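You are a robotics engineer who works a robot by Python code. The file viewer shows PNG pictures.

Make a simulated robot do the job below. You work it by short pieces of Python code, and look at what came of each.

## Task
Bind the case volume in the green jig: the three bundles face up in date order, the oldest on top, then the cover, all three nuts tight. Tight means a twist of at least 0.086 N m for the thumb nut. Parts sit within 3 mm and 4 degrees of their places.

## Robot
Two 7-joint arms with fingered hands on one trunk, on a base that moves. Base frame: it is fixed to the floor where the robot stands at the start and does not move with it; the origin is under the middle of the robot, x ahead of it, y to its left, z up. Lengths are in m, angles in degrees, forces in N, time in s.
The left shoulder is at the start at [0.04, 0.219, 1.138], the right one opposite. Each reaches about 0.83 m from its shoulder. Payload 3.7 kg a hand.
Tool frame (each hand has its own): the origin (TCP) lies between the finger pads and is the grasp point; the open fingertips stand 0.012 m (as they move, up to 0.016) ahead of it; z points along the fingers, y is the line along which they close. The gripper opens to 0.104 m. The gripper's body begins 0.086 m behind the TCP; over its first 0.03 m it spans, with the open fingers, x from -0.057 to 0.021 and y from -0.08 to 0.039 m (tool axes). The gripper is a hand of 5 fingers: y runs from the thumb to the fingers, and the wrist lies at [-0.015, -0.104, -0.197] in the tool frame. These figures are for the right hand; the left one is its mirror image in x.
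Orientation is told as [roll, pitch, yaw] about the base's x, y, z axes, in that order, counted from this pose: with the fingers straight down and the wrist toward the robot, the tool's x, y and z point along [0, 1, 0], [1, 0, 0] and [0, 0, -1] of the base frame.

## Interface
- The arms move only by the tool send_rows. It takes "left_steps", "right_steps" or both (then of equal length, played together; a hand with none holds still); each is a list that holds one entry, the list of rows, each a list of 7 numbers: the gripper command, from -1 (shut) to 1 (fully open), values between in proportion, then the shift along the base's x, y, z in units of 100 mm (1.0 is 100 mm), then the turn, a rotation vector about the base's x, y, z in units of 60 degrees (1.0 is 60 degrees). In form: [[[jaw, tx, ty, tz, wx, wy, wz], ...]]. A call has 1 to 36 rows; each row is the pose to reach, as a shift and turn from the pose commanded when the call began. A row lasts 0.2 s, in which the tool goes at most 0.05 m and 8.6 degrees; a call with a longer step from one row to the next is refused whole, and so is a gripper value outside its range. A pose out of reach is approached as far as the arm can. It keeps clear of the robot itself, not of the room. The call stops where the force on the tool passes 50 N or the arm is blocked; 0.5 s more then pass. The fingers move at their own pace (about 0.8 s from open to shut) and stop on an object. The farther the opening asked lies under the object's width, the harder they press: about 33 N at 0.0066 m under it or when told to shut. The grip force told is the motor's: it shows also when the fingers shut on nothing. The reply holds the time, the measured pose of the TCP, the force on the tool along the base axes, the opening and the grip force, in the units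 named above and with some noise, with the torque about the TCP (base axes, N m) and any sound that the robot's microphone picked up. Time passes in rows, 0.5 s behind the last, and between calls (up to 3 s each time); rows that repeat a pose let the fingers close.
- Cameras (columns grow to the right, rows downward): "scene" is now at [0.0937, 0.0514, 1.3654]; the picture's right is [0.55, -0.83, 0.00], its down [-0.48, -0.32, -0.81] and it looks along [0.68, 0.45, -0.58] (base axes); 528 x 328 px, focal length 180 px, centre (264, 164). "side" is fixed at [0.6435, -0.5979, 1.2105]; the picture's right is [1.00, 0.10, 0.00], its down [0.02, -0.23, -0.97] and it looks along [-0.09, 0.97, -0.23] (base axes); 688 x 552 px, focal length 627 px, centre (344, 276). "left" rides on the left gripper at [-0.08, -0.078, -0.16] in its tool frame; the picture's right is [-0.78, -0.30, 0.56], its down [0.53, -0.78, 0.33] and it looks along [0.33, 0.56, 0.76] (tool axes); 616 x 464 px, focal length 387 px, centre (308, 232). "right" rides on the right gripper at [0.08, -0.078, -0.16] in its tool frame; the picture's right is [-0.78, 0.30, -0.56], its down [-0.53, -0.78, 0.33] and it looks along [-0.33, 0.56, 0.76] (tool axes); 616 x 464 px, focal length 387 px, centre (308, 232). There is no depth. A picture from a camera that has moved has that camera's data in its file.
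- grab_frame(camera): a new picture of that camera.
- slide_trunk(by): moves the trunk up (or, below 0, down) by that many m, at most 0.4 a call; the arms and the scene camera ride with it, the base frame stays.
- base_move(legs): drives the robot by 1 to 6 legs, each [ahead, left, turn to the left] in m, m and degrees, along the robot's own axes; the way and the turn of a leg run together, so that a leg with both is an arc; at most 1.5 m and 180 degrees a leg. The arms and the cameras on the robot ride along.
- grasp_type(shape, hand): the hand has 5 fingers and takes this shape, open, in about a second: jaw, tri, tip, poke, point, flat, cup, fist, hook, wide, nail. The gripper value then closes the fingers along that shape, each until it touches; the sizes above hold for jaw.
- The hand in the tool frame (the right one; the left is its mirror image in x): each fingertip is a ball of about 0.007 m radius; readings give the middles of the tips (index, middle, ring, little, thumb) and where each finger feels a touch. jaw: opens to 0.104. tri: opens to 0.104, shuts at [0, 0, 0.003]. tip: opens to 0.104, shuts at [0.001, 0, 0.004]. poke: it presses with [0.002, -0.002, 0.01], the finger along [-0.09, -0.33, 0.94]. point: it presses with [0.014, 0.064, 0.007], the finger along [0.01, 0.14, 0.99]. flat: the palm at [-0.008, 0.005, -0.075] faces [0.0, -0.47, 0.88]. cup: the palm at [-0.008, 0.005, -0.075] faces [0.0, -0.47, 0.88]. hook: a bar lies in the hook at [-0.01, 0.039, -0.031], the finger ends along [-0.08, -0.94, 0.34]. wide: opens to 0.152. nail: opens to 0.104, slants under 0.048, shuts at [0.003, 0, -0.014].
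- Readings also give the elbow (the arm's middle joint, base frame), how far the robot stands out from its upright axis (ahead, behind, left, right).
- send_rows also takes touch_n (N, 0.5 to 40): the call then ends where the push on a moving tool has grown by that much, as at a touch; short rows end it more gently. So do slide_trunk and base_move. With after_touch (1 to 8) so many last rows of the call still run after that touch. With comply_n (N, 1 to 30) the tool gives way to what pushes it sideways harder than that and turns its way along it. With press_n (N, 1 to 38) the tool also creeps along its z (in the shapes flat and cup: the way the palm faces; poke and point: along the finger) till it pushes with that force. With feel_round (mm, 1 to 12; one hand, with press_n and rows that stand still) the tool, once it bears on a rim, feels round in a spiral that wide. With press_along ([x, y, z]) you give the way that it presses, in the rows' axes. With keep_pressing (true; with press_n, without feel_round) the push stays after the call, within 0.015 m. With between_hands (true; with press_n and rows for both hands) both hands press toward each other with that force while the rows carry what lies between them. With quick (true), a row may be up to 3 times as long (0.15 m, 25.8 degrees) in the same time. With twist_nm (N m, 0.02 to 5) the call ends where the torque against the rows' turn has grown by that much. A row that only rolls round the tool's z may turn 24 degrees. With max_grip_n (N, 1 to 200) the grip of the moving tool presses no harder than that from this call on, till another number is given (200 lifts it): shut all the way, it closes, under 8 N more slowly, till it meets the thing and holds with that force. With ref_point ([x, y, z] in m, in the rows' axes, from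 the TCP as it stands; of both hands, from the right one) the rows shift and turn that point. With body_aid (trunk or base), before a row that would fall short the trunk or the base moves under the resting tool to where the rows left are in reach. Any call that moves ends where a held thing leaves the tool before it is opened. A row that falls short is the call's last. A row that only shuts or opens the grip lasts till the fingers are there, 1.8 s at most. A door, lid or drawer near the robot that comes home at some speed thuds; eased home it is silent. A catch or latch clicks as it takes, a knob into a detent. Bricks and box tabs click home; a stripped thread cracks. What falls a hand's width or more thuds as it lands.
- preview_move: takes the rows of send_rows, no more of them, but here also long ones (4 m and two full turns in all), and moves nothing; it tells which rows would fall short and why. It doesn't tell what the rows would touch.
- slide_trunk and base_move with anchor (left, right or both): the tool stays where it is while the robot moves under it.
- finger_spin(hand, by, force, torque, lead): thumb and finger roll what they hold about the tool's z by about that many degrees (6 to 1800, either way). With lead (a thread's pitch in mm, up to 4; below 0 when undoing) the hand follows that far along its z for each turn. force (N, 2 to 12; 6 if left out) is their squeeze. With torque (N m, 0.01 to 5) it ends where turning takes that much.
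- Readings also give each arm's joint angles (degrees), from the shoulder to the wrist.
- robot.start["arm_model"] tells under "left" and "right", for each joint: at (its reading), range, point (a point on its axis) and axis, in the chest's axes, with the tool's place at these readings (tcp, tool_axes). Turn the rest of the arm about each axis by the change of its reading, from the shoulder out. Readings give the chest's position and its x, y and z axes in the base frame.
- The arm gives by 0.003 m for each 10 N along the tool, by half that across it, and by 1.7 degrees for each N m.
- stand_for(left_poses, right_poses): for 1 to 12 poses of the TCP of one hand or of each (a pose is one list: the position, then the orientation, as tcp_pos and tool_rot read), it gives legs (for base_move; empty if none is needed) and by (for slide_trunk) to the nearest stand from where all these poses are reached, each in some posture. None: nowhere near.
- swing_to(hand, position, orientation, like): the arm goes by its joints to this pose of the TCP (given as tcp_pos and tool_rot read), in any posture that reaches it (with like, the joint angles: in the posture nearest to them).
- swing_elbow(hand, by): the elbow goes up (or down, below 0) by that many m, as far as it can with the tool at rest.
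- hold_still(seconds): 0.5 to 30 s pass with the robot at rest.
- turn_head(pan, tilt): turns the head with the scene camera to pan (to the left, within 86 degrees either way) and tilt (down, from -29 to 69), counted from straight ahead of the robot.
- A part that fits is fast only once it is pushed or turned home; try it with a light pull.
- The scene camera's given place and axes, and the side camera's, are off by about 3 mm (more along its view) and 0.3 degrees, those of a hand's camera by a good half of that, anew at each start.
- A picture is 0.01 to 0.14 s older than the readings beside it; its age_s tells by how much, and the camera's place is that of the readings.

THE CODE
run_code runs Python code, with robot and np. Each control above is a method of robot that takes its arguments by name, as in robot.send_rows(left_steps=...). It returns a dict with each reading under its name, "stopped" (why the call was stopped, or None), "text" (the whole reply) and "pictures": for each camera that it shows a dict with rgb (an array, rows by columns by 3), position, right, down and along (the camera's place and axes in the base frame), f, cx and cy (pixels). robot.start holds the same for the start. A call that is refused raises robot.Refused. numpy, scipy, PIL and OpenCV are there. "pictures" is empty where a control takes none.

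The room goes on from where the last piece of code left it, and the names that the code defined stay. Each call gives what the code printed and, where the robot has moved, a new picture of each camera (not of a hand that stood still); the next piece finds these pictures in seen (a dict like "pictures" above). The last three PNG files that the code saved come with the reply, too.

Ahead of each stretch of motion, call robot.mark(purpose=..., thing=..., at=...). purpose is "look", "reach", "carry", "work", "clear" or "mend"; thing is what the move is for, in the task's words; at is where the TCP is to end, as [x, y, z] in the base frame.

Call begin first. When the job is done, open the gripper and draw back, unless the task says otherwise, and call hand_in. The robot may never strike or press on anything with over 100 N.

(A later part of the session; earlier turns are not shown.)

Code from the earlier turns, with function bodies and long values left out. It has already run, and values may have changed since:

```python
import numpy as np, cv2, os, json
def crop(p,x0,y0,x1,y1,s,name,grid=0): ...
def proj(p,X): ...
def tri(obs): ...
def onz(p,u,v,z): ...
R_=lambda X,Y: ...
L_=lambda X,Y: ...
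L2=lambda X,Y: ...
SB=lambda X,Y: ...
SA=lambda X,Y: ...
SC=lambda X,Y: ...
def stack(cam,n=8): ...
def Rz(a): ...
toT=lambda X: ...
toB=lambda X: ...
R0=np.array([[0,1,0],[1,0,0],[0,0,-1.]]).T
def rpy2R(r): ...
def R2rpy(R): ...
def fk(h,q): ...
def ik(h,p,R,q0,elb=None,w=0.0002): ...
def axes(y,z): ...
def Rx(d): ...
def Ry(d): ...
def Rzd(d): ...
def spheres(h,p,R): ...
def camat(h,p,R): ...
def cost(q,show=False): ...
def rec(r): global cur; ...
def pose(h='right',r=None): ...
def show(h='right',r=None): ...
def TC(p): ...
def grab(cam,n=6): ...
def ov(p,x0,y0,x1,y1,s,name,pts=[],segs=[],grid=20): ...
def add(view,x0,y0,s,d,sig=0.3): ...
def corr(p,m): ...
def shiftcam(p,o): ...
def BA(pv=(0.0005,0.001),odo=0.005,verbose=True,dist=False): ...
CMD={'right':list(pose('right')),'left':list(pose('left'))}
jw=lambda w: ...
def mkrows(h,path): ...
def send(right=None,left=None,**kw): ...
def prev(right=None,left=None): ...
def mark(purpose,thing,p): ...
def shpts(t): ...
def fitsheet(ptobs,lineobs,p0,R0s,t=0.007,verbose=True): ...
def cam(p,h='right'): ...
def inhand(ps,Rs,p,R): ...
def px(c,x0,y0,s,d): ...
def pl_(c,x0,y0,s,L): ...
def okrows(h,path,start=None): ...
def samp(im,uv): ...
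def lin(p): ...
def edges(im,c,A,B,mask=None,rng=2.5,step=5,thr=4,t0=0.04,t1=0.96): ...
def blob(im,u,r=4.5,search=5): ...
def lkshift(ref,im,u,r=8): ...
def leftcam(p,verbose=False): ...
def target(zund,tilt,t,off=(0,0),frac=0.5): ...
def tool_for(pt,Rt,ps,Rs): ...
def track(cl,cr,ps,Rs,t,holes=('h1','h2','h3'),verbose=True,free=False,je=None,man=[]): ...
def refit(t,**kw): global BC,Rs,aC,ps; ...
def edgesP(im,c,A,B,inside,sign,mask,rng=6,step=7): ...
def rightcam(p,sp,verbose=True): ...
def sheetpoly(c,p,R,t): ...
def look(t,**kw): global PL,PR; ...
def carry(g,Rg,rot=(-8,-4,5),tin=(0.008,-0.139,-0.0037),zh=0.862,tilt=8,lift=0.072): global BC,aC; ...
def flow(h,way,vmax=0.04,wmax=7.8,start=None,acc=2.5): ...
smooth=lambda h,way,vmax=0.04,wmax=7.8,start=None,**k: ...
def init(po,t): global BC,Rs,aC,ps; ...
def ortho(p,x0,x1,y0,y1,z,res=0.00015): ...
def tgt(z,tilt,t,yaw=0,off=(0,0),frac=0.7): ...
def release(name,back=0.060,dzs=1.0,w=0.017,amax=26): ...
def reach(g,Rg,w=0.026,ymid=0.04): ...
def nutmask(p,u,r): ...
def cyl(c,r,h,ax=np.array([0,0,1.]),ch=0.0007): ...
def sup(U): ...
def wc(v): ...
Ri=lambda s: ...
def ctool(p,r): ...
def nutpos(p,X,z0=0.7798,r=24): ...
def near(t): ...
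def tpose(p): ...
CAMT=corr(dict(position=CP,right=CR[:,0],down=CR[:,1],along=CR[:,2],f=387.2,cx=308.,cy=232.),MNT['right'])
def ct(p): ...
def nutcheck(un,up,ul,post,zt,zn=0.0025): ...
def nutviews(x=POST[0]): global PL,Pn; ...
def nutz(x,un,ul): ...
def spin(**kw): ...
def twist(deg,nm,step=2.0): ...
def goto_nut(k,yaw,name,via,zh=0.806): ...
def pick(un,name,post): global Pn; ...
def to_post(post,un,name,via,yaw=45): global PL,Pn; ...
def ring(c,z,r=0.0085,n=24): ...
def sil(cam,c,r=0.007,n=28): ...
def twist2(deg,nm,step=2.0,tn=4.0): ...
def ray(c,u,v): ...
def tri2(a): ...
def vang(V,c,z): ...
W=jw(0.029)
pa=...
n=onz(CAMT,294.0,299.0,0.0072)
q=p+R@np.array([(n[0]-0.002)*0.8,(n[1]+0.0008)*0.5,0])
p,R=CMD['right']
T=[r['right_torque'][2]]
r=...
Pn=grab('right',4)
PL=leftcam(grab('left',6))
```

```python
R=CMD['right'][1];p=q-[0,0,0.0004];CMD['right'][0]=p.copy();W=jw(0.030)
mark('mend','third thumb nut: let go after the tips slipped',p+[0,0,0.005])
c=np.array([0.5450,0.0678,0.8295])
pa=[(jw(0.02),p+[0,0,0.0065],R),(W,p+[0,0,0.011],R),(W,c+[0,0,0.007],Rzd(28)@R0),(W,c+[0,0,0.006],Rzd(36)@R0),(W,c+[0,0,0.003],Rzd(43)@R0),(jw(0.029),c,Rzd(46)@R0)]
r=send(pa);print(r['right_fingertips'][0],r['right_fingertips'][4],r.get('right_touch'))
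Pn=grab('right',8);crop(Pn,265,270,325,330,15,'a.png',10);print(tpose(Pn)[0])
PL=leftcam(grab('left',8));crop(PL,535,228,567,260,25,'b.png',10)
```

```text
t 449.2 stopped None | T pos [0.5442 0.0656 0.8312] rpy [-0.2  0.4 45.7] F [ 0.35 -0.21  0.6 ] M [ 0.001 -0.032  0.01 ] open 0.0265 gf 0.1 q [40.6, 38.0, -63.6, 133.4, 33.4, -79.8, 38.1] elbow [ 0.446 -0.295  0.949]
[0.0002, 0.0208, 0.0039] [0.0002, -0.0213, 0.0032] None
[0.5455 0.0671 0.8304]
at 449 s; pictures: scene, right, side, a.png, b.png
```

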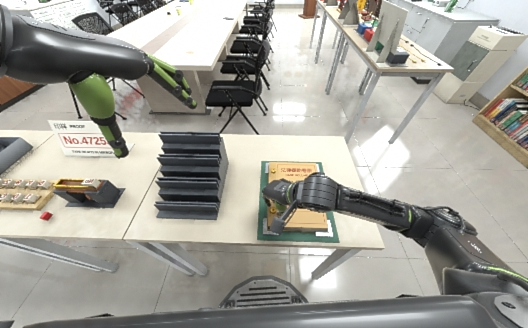

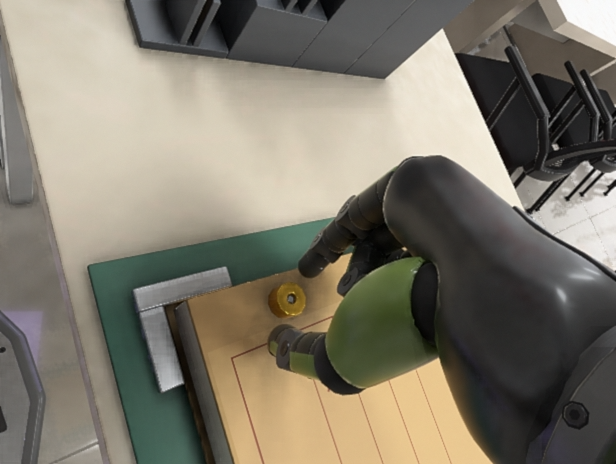

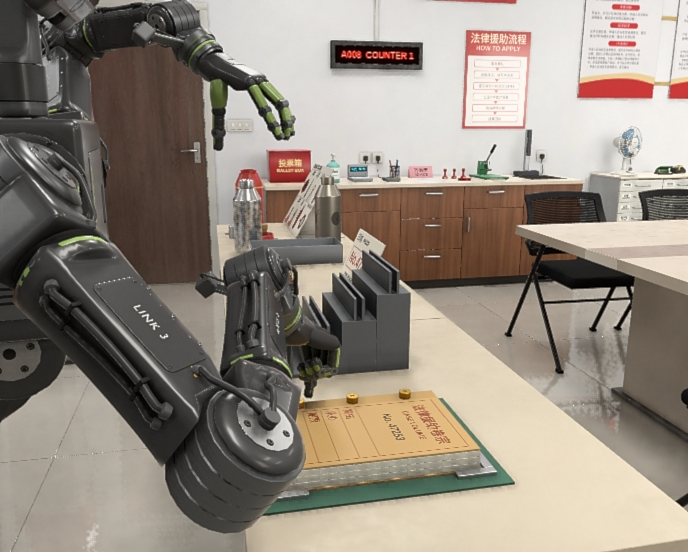

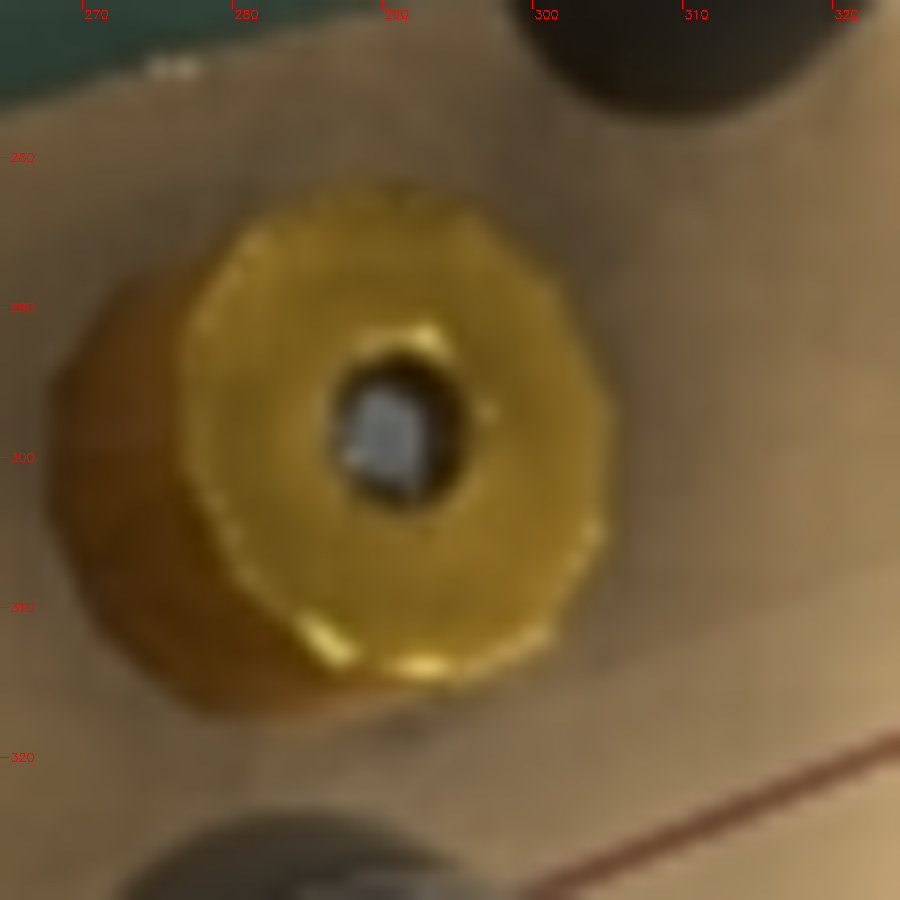

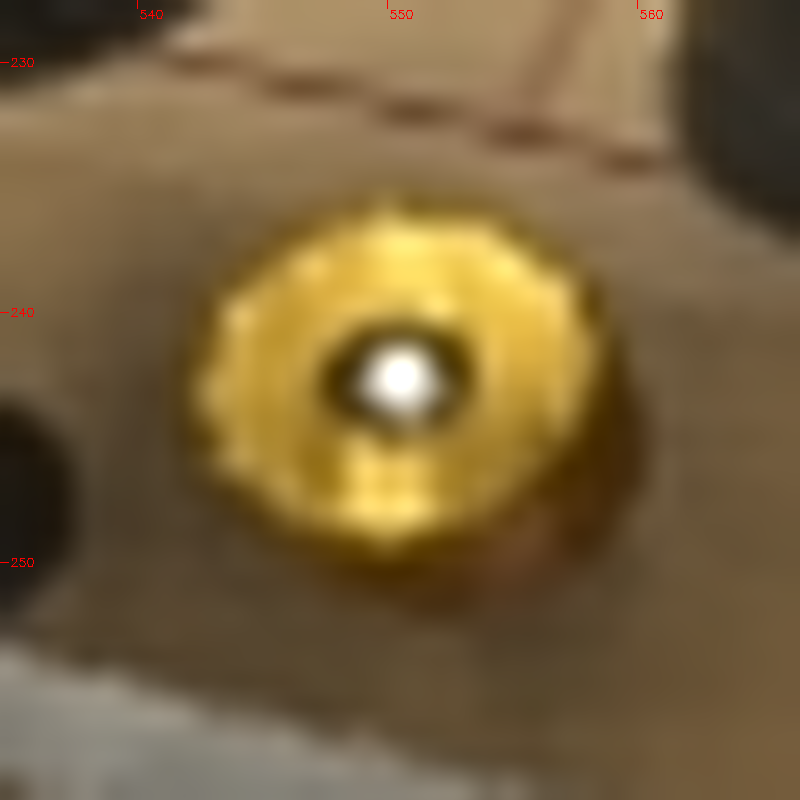

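```python
n=onz(CAMT,291.2,298.3,0.0072);print(n)
p,R=CMD['right'];q=p+R@np.array([(n[0]-0.002)*0.6,(n[1]+0.0008)*0.3,0]);q[2]=0.8245;print(q)
mark('work','third thumb nut: tighten it',q)
r=send([(jw(0.025),q+[0,0,0.0025],R),(jw(0.021),q+[0,0,0.0008],R),(-1,q,R),(-1,q-[0,0,0.0007],R),(-1,q-[0,0,0.0014],R),(-1,q-[0,0,0.0014],R)],max_grip_n=7)
print(r['right_fingertips'][0],r['right_fingertips'][4],r.get('right_touch'))
Pn=grab('right',4);crop(Pn,250,260,340,350,10,'a.png',10);print(tpose(Pn)[0])
PL=leftcam(grab('left',6));crop(PL,525,216,575,266,16,'b.png',10)
```

```text
[ 0.0035 -0.0002  0.0072]
[0.5445 0.0685 0.8245]
t 451.6 stopped None | T pos [0.5461 0.0669 0.8249] rpy [-0.3  0.3 45.6] F [ 2.86 -2.25  1.1 ] M [ 0.03   0.064 -0.03 ] open 0.012 gf 6.8 q [39.9, 37.9, -64.0, 132.7, 32.4, -78.9, 37.9] elbow [ 0.441 -0.299  0.947]
[0.0025, 0.0092, 0.0024] [-0.001, -0.0108, 0.0026] [[0.0025, 0.0074, 0.0025], None, None, None, [0.0, -0.0091, 0.0012]]
[0.5467 0.0667 0.8265]
at 452 s; pictures: scene, right, side, a.png, b.png
```

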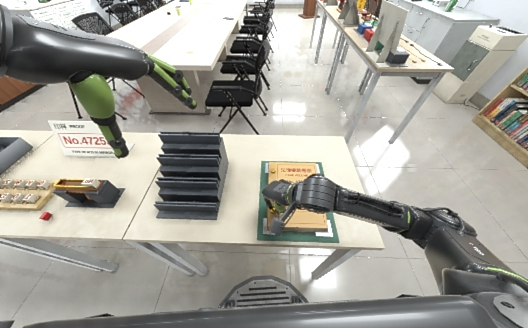

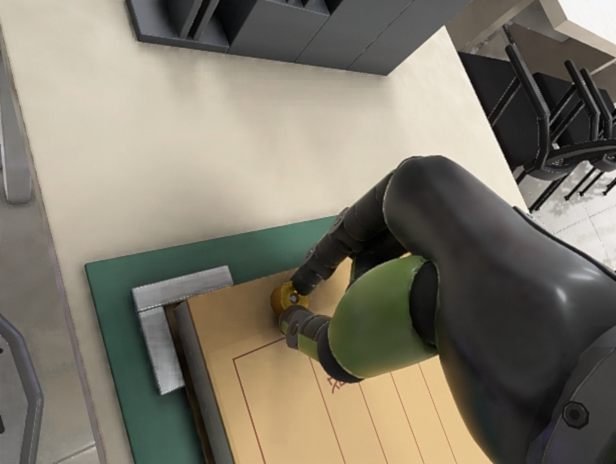

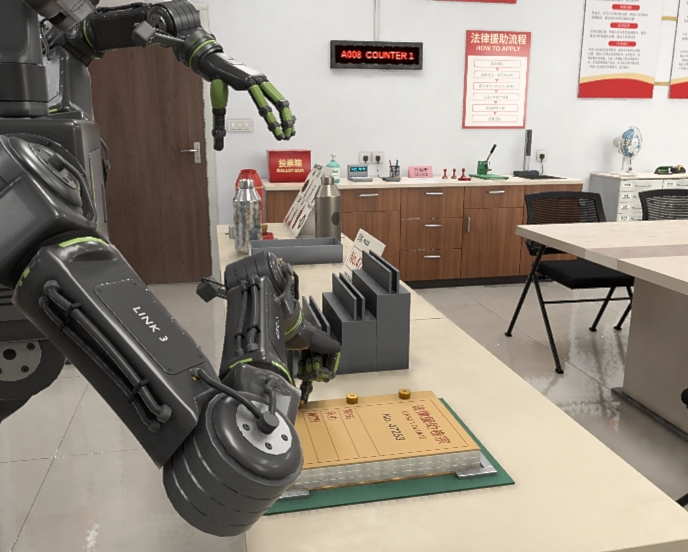

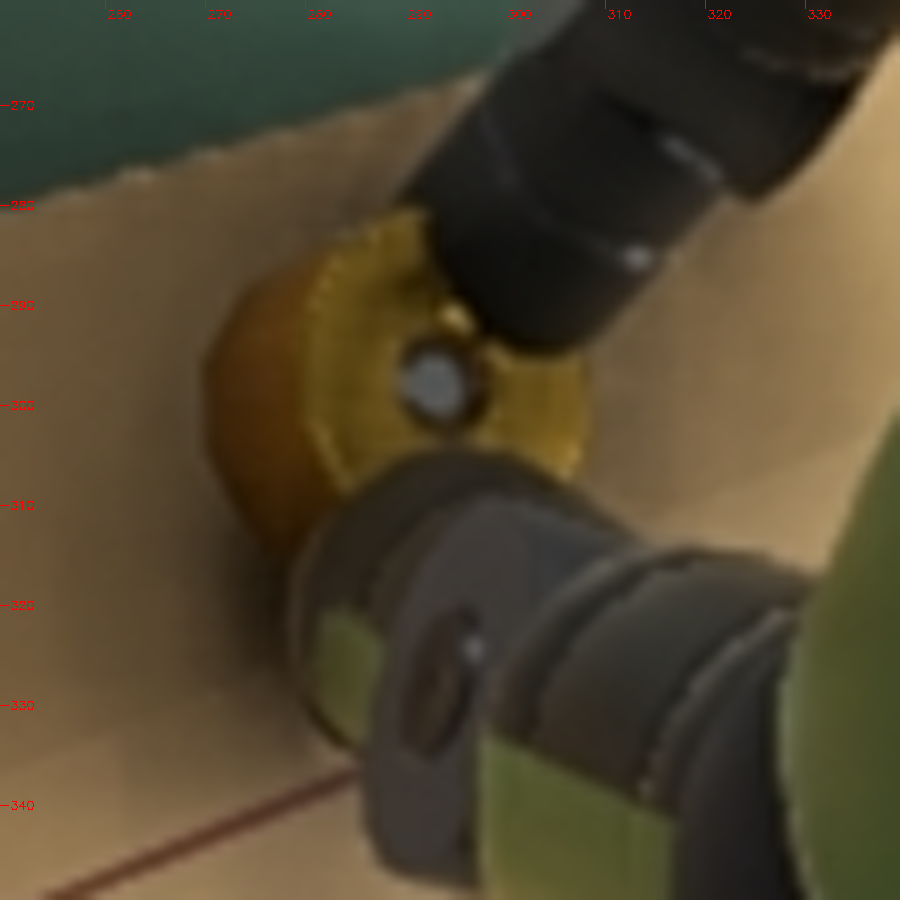

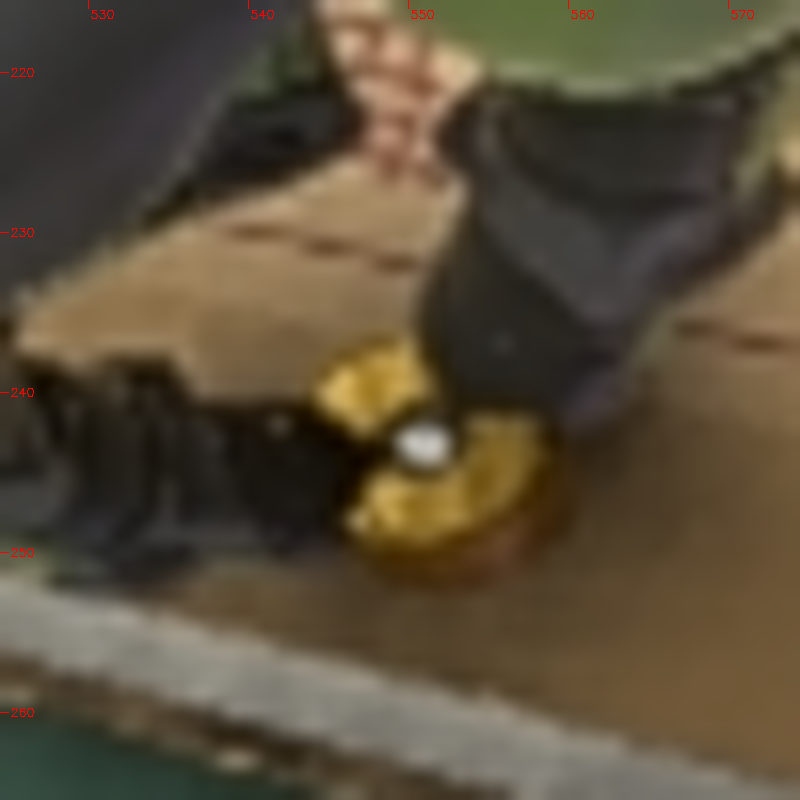

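```python
p,R=CMD['right'];q=p+R@np.array([0.0004,0,0]);q[2]=0.8257
mark('mend','third thumb nut: centre the pinch',q)
r=send([(jw(0.022),q+[0,0,0.0005],R),(jw(0.022),q,R),(jw(0.022),q,R)])
print(r['right_fingertips'][0],r['right_fingertips'][4],r.get('right_touch'))
Pn=grab('right',6);crop(Pn,250,260,340,350,10,'a.png',10);print(tpose(Pn)[0])
PL=leftcam(grab('left',6));crop(PL,525,216,575,266,16,'b.png',10)
```

```text
t 452.7 stopped None | T pos [0.5453 0.0696 0.8279] rpy [-0.3  0.4 45.7] F [0.32 0.01 0.5 ] M [ 0.013  0.007 -0.01 ] open 0.0198 gf 0.0 q [40.1, 37.7, -64.0, 132.9, 32.6, -79.4, 38.1] elbow [ 0.44  -0.293  0.944]
[0.0003, 0.0169, 0.0036] [-0.0011, -0.0182, 0.0033] None
[0.5461 0.0695 0.8266]
at 453 s; pictures: scene, right, side, a.png, b.png
```

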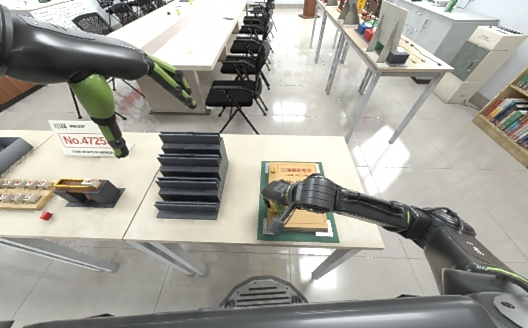

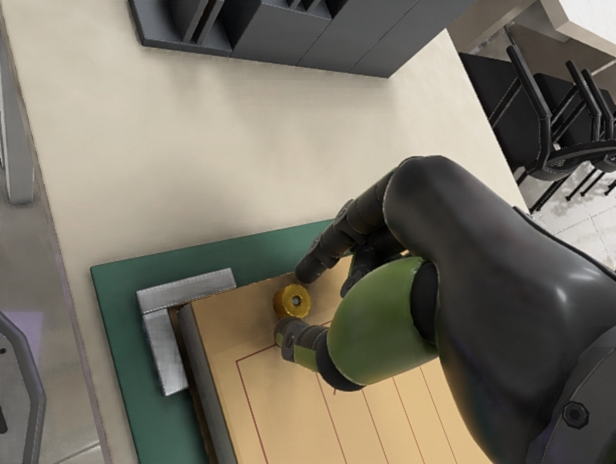

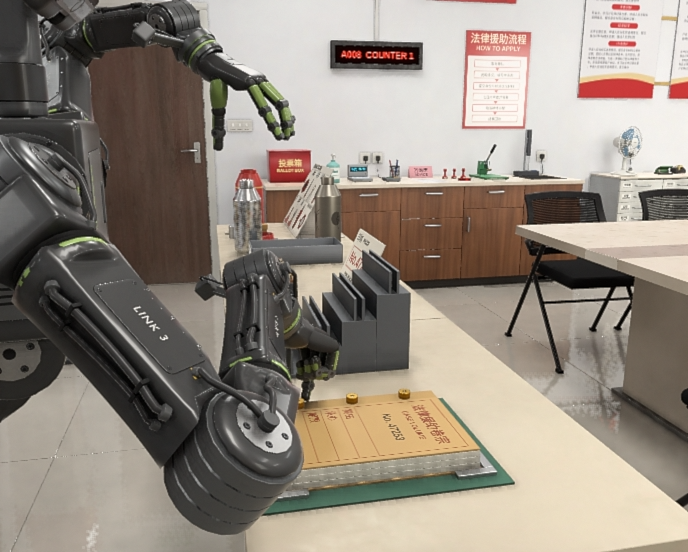

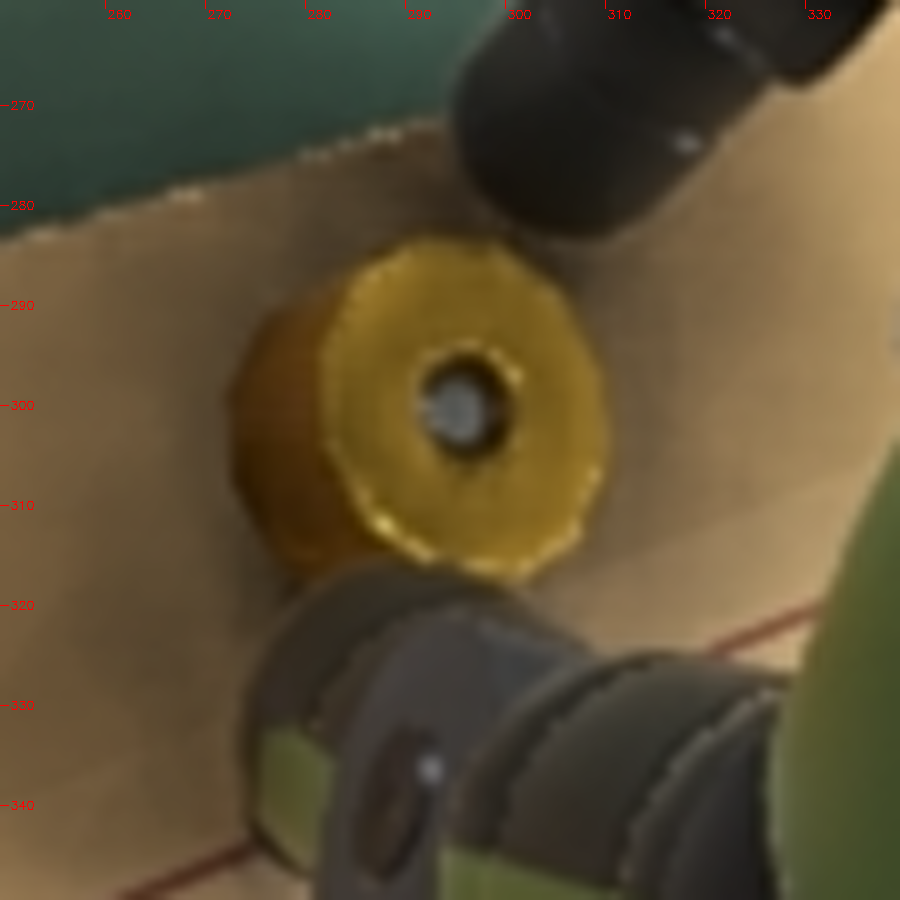

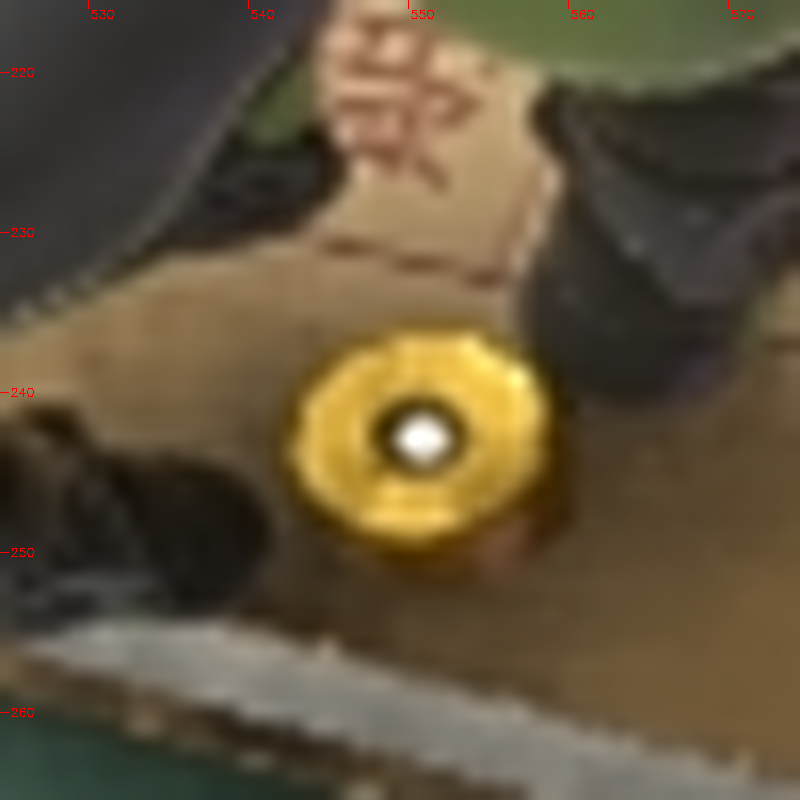

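```python
n=onz(CAMT,296.0,300.2,0.0036);print(n)
p,R=CMD['right'];q=p+R@np.array([0.0009,-0.0003,0])-[0,0,0.0008]
mark('work','third thumb nut: tighten it',q)
r=send([(jw(0.022),q,R),(-1,q,R),(-1,q,R)],max_grip_n=12)
print(r['right_fingertips'][0],r['right_fingertips'][4],r.get('right_touch'))
Pn=grab('right',4);crop(Pn,250,260,340,350,10,'a.png',10);print(tpose(Pn)[0])
PL=leftcam(grab('left',6));crop(PL,525,216,575,266,16,'b.png',10)
```

```text
[ 0.0022 -0.0015  0.0036]
t 454.2 stopped None | T pos [0.5448 0.0683 0.8272] rpy [-0.2  0.4 45.7] F [ 0.42 -0.66  0.  ] M [ 0.029 -0.009  0.01 ] open 0.0083 gf 12.4 q [40.0, 37.6, -64.1, 132.9, 32.3, -79.4, 38.2] elbow [ 0.442 -0.297  0.947]
[0.0016, 0.0095, 0.0041] [0.0002, -0.012, 0.0033] [[0.0007, 0.0084, 0.0044], None, None, None, [-0.0008, -0.0097, 0.0035]]
[0.5446 0.0688 0.8258]
at 454 s; pictures: scene, right, side, a.png, b.png
```

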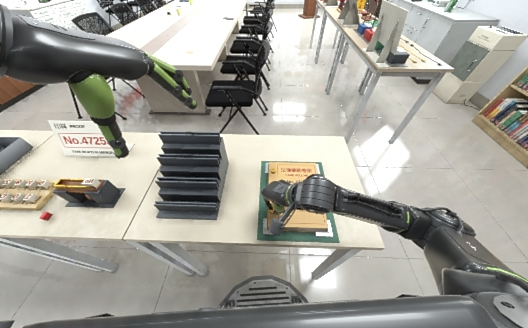

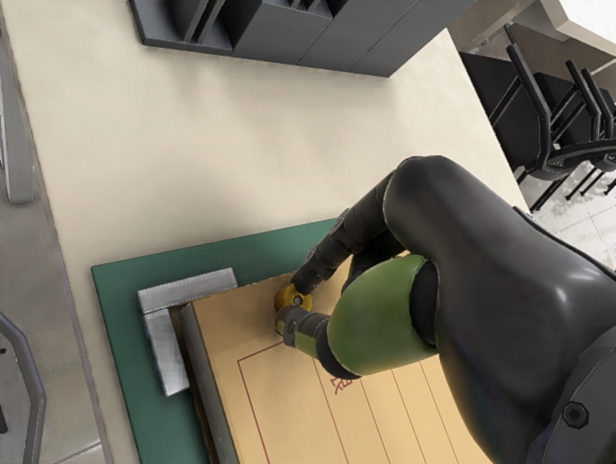

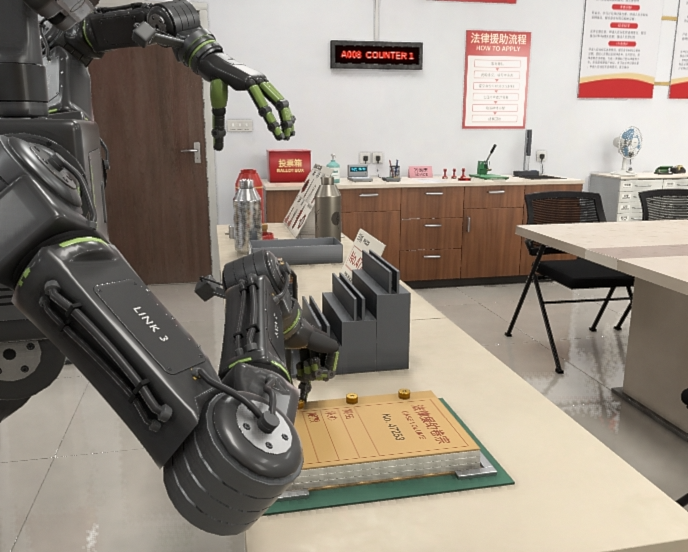

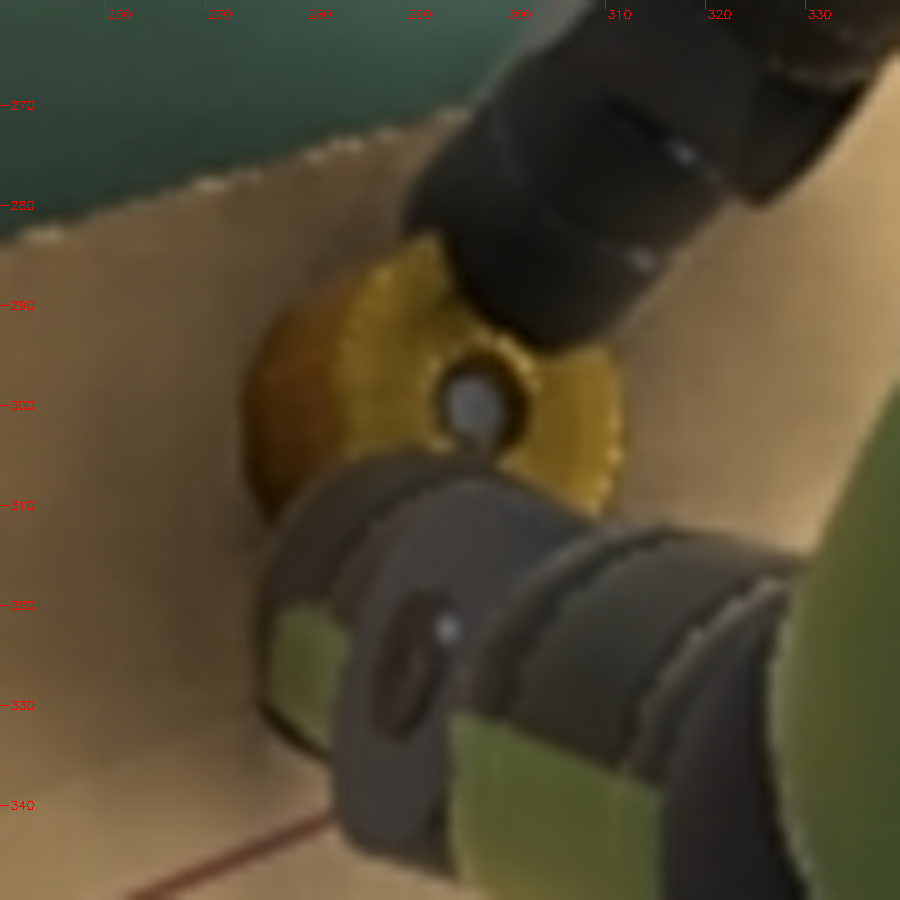

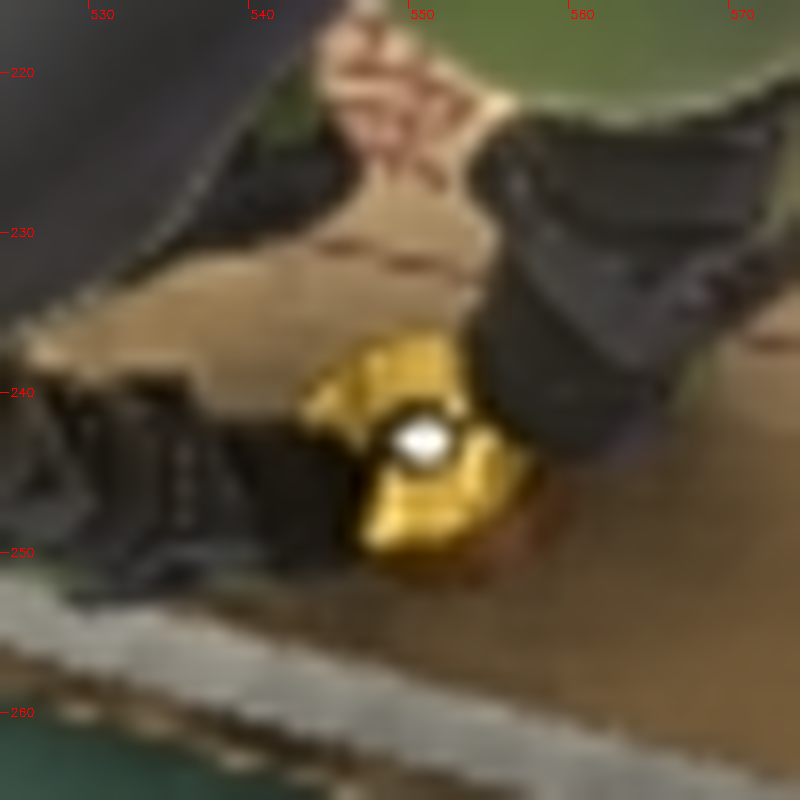

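```python
p,R=CMD['right']
r=send([(-1,p-[0,0,0.001*min(1,(i+1)/2)],Rzd(-1.5*(i+1))@R) for i in range(11)],twist_nm=0.14,touch_n=6)
print(r['right_fingertips'][0],r['right_fingertips'][4],r.get('right_touch'),r['text'][r['text'].find('head pan'):][28:])
T=[r['right_torque'][2]]
for i in range(3):
    r=rec(robot.hold_still(seconds=0.5));print(toT(r['right_force']).round(2),r['right_torque'],r['right_gripper_force'],r['right_fingertips'][0],r['right_fingertips'][4],r['text'][r['text'].find('head pan'):][28:]);T.append(r['right_torque'][2])
print(np.mean(T))
Pn=grab('right',4);crop(Pn,250,260,340,350,10,'a.png',10);print(tpose(Pn)[0])
PL=leftcam(grab('left',6));crop(PL,525,216,575,266,16,'b.png',10)
```

```text
t 455.6 stopped stopped in row 4 (right hand): the force on the tool changed by as much as was asked; the commanded pose now lies on the row's line, as far along as the tool got | T pos [0.5432 0.0694 0.8246] rpy [-0.2  0.3 42.5] F [-0.45 -1.12  0.4 ] M [ 0.013  0.007 -0.02 ] open 0.0073 gf 12.4 q [39.2, 36.6, -64.1, 133.4, 29.9, -81.7, 41.2] elbow [ 0.442 -0.289  0.941]
[0.0008, 0.0085, 0.0037] [-0.0002, -0.011, 0.0024] [[0.0017, 0.007, 0.0039], None, None, None, [0.0006, -0.0092, 0.0017]] 
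stopped in row 4 (right hand): the force on the tool changed by as much as was asked; the commanded pose now lies on the row's line, as far along as the tool got
[-0.73  0.02  0.2 ] [0.01, 0.0, -0.02] 11.8 [0.0008, 0.0085, 0.0037] [-0.0002, -0.011, 0.0024] 
[-0.78 -0.49  0.6 ] [-0.02, 0.01, -0.04] 11.5 [0.0008, 0.0085, 0.0037] [-0.0002, -0.011, 0.0024] 
[-0.94 -0.33 -0.4 ] [0.01, -0.04, -0.02] 12.0 [0.0008, 0.0085, 0.0037] [-0.0002, -0.011, 0.0024] 
-0.025
[0.544  0.0691 0.8277]
at 457 s; pictures: scene, right, side, a.png, b.png
```

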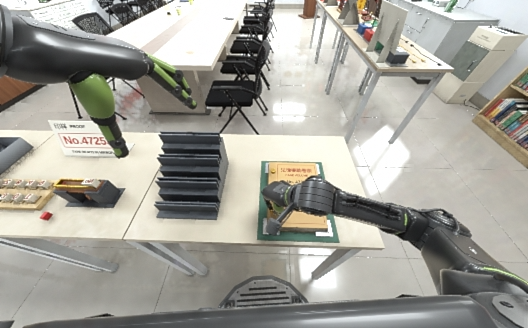

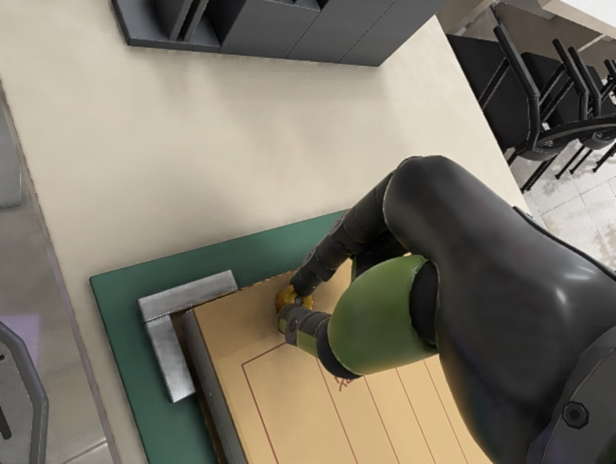

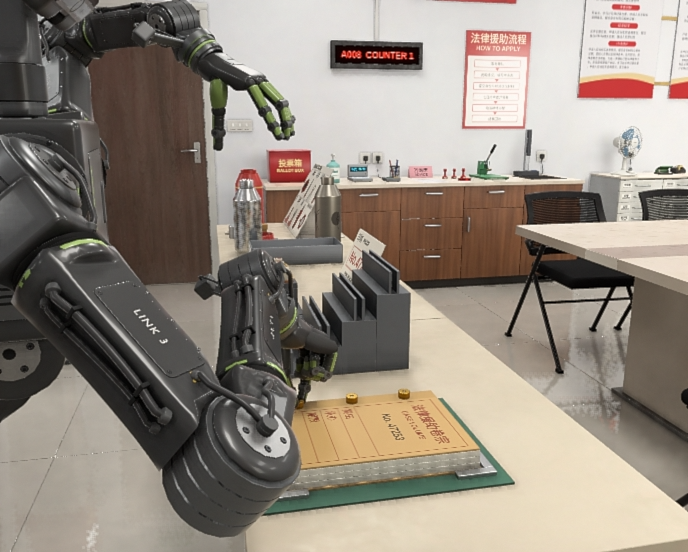

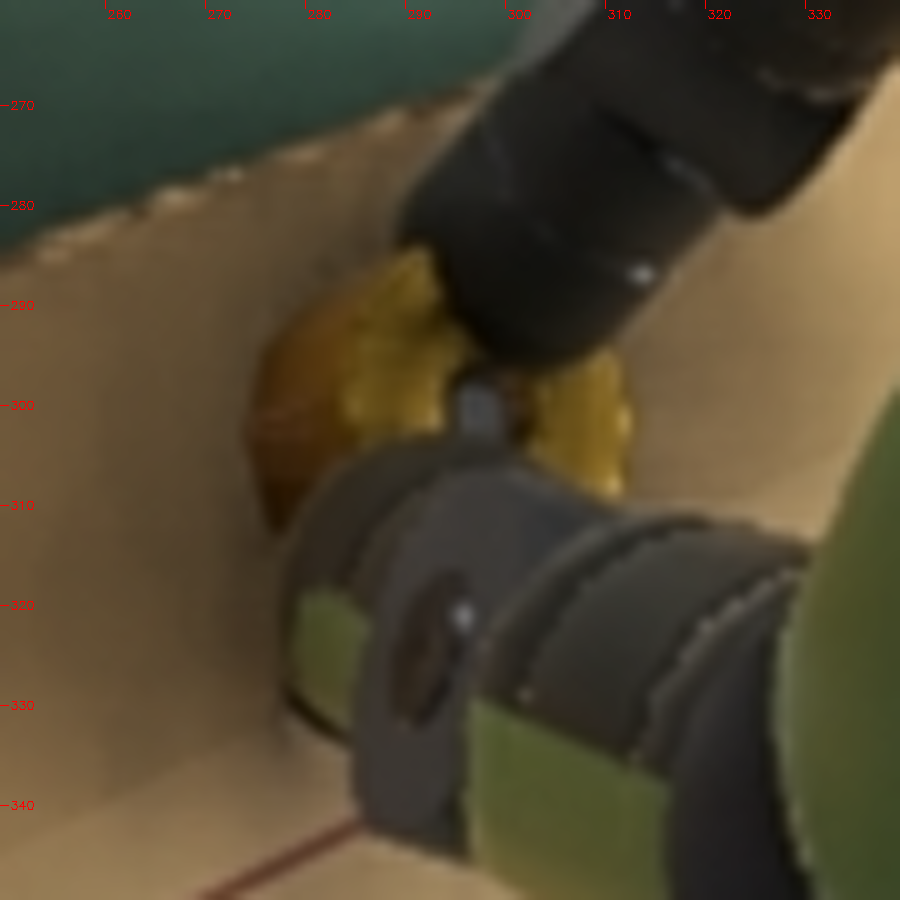

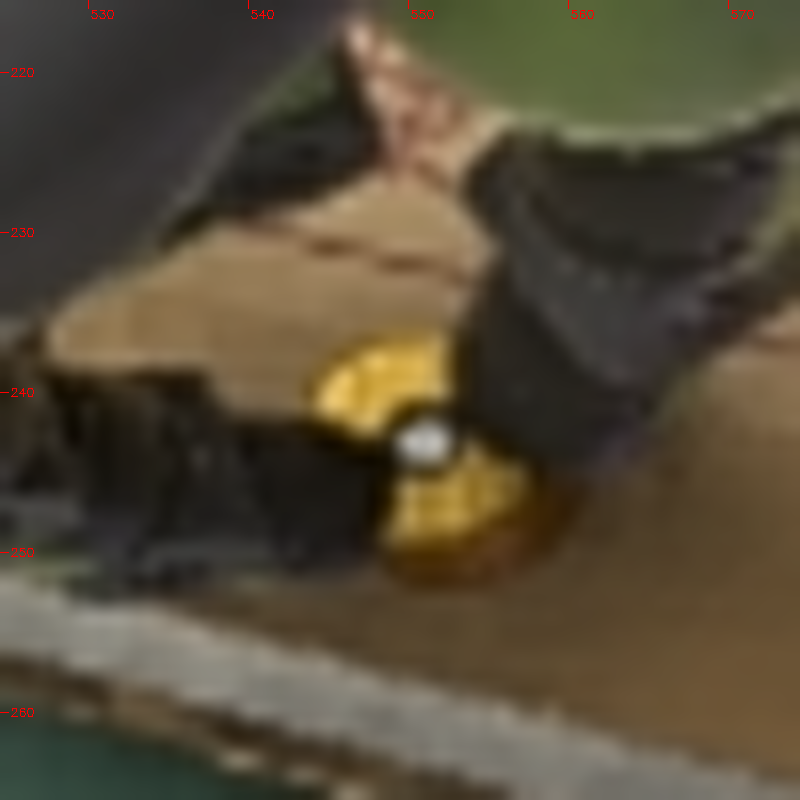

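```python
p,R=CMD['right']
r=send([(-1,p,Rzd(-1.5*(i+1))@R) for i in range(11)],twist_nm=0.15,touch_n=10)
print(r['right_fingertips'][0],r['right_fingertips'][4],r.get('right_touch'),r['text'][r['text'].find('head pan'):][28:])
T=[r['right_torque'][2]]
for i in range(3):
    r=rec(robot.hold_still(seconds=0.5));print(toT(r['right_force']).round(2),r['right_torque'],r['right_gripper_force'],r['right_fingertips'][0],r['right_fingertips'][4],r['text'][r['text'].find('head pan'):][28:]);T.append(r['right_torque'][2])
print(np.mean(T))
Pn=grab('right',4);crop(Pn,250,260,340,350,10,'a.png',10);print(tpose(Pn)[0])
PL=leftcam(grab('left',6));crop(PL,525,216,575,266,16,'b.png',10)
```

```text
t 459.0 stopped stopped in row 7 (right hand): the force on the tool changed by as much as was asked; the commanded pose now lies on the row's line, as far along as the tool got | T pos [0.5456 0.069  0.8319] rpy [-0.3 -0.2 34.7] F [ 1.29 -1.24  8.3 ] M [-0.031 -0.032  0.01 ] open 0.0056 gf 12.0 q [38.2, 34.0, -63.6, 134.7, 24.7, -88.0, 48.1] elbow [ 0.442 -0.28   0.929]
[0.0022, 0.0047, 0.0033] [-0.0012, -0.0091, 0.0026] [[-0.0011, 0.0051, 0.0099], None, None, None, [-0.0007, -0.01, 0.0097]] 
stopped in row 7 (right hand): the force on the tool changed by as much as was asked; the commanded pose now lies on the row's line, as far along as the tool got
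[ 1.32 -1.14  6.5 ] [0.02, 0.02, -0.01] 12.1 [0.0022, 0.0047, 0.0033] [-0.0012, -0.0091, 0.0026] 
[ 1.25 -0.7   6.4 ] [-0.01, -0.03, 0.0] 12.0 [0.0022, 0.0047, 0.0033] [-0.0012, -0.0091, 0.0026] 
[0.64 1.06 7.2 ] [0.03, -0.04, -0.02] 12.6 [0.0022, 0.0047, 0.0033] [-0.0012, -0.0091, 0.0026] 
-0.005
[0.5451 0.0689 0.833 ]
at 461 s; pictures: scene, right, side, a.png, b.png
```

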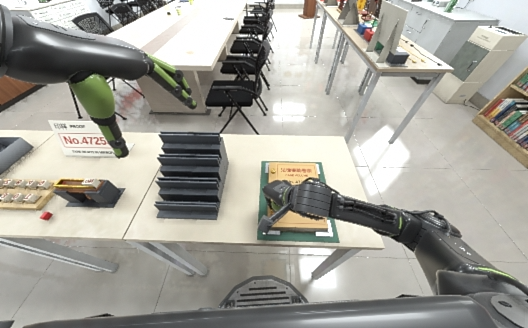

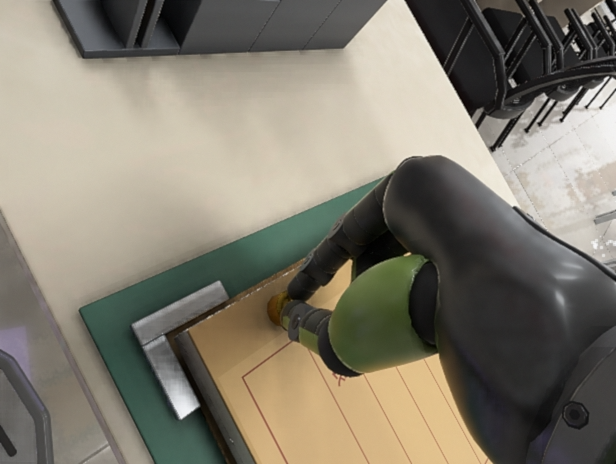

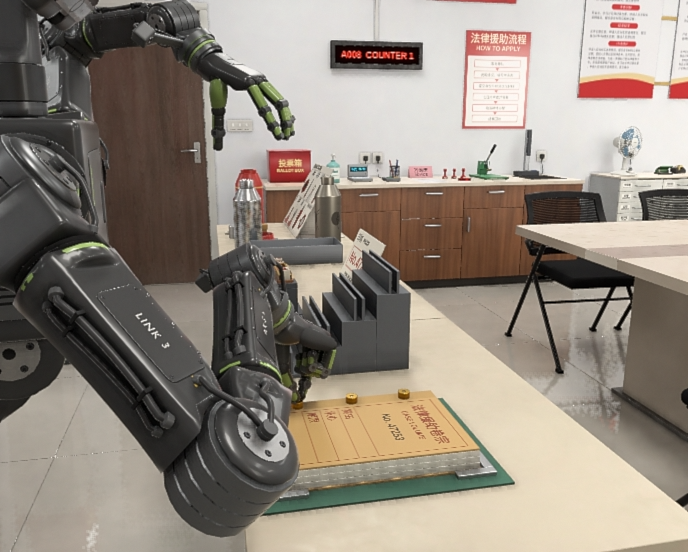

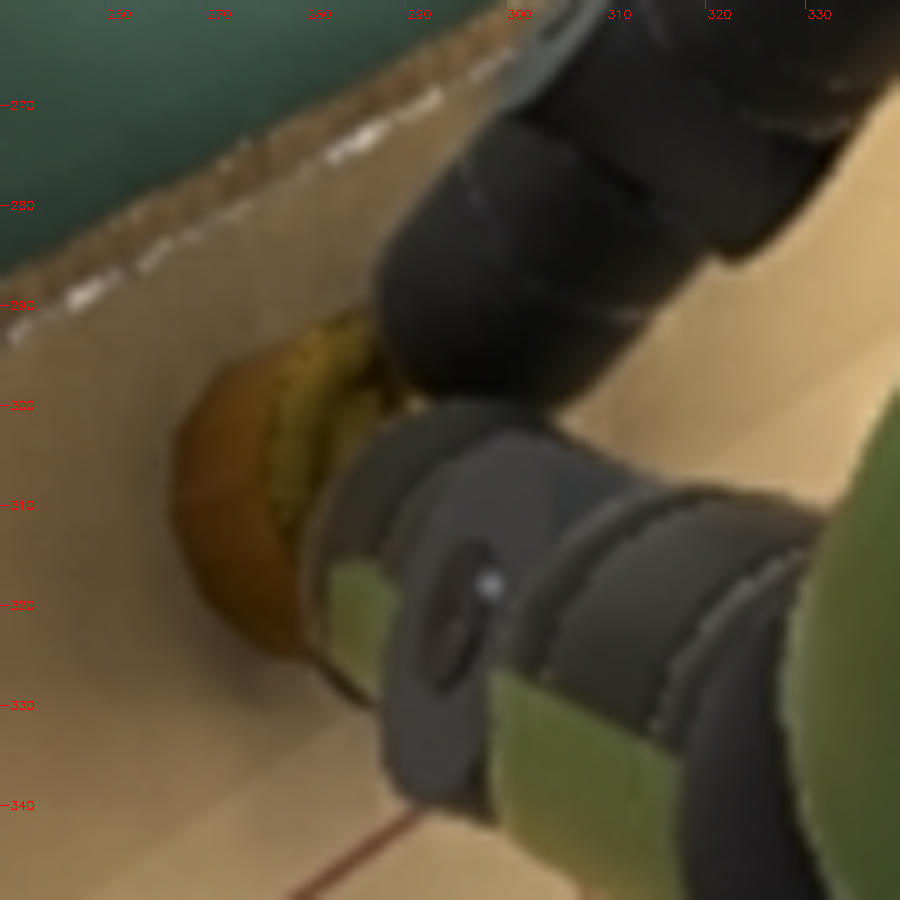

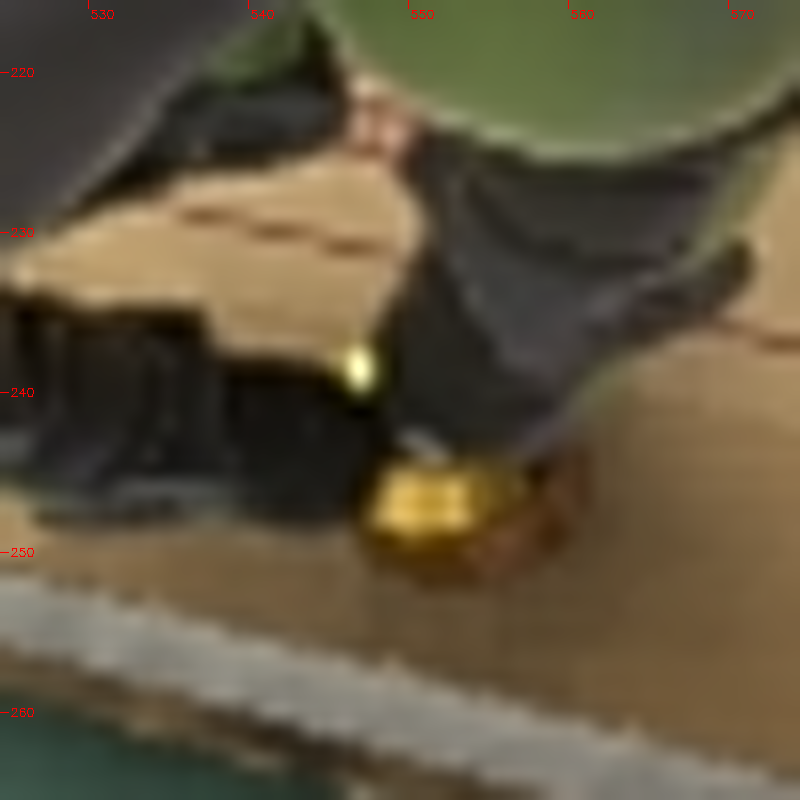

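```python
R=CMD['right'][1];p=q-[0,0,0.001];print(p);CMD['right'][0]=p.copy();W=jw(0.030)
mark('mend','third thumb nut: let go after the tips slipped',p+[0,0,0.007])
c=np.array([0.5437,0.0685,0.8300])
pa=[(jw(0.02),p+[0,0,0.007],R),(W,p+[0,0,0.011],R),(W,c+[0,0,0.004],Rzd(42)@R0),(W,c,Rzd(46)@R0)]
r=send(pa);print(r['right_fingertips'][0],r['right_fingertips'][4],r.get('right_touch'))
Pn=grab('right',8);crop(Pn,265,270,325,330,15,'a.png',10);print(tpose(Pn)[0])
PL=leftcam(grab('left',8));crop(PL,380,150,616,330,4,'b.png',20)
S=grab('side',8);crop(S,245,380,520,520,4,'c.png',20)
```

```text
[0.5434 0.0692 0.8239]
t 461.8 stopped None | T pos [0.5429 0.0685 0.8366] rpy [ 0.4  0.4 46.1] F [ 0.66  0.11 -0.3 ] M [-0.004  0.022  0.01 ] open 0.0288 gf 0.0 q [40.2, 37.6, -62.3, 133.7, 34.4, -80.3, 37.3] elbow [ 0.443 -0.296  0.947]
[0.0004, 0.0215, 0.0037] [-0.0001, -0.0221, 0.0026] None
[0.5436 0.0686 0.8362]
at 462 s; pictures: scene, right, side, a.png, b.png, c.png
```

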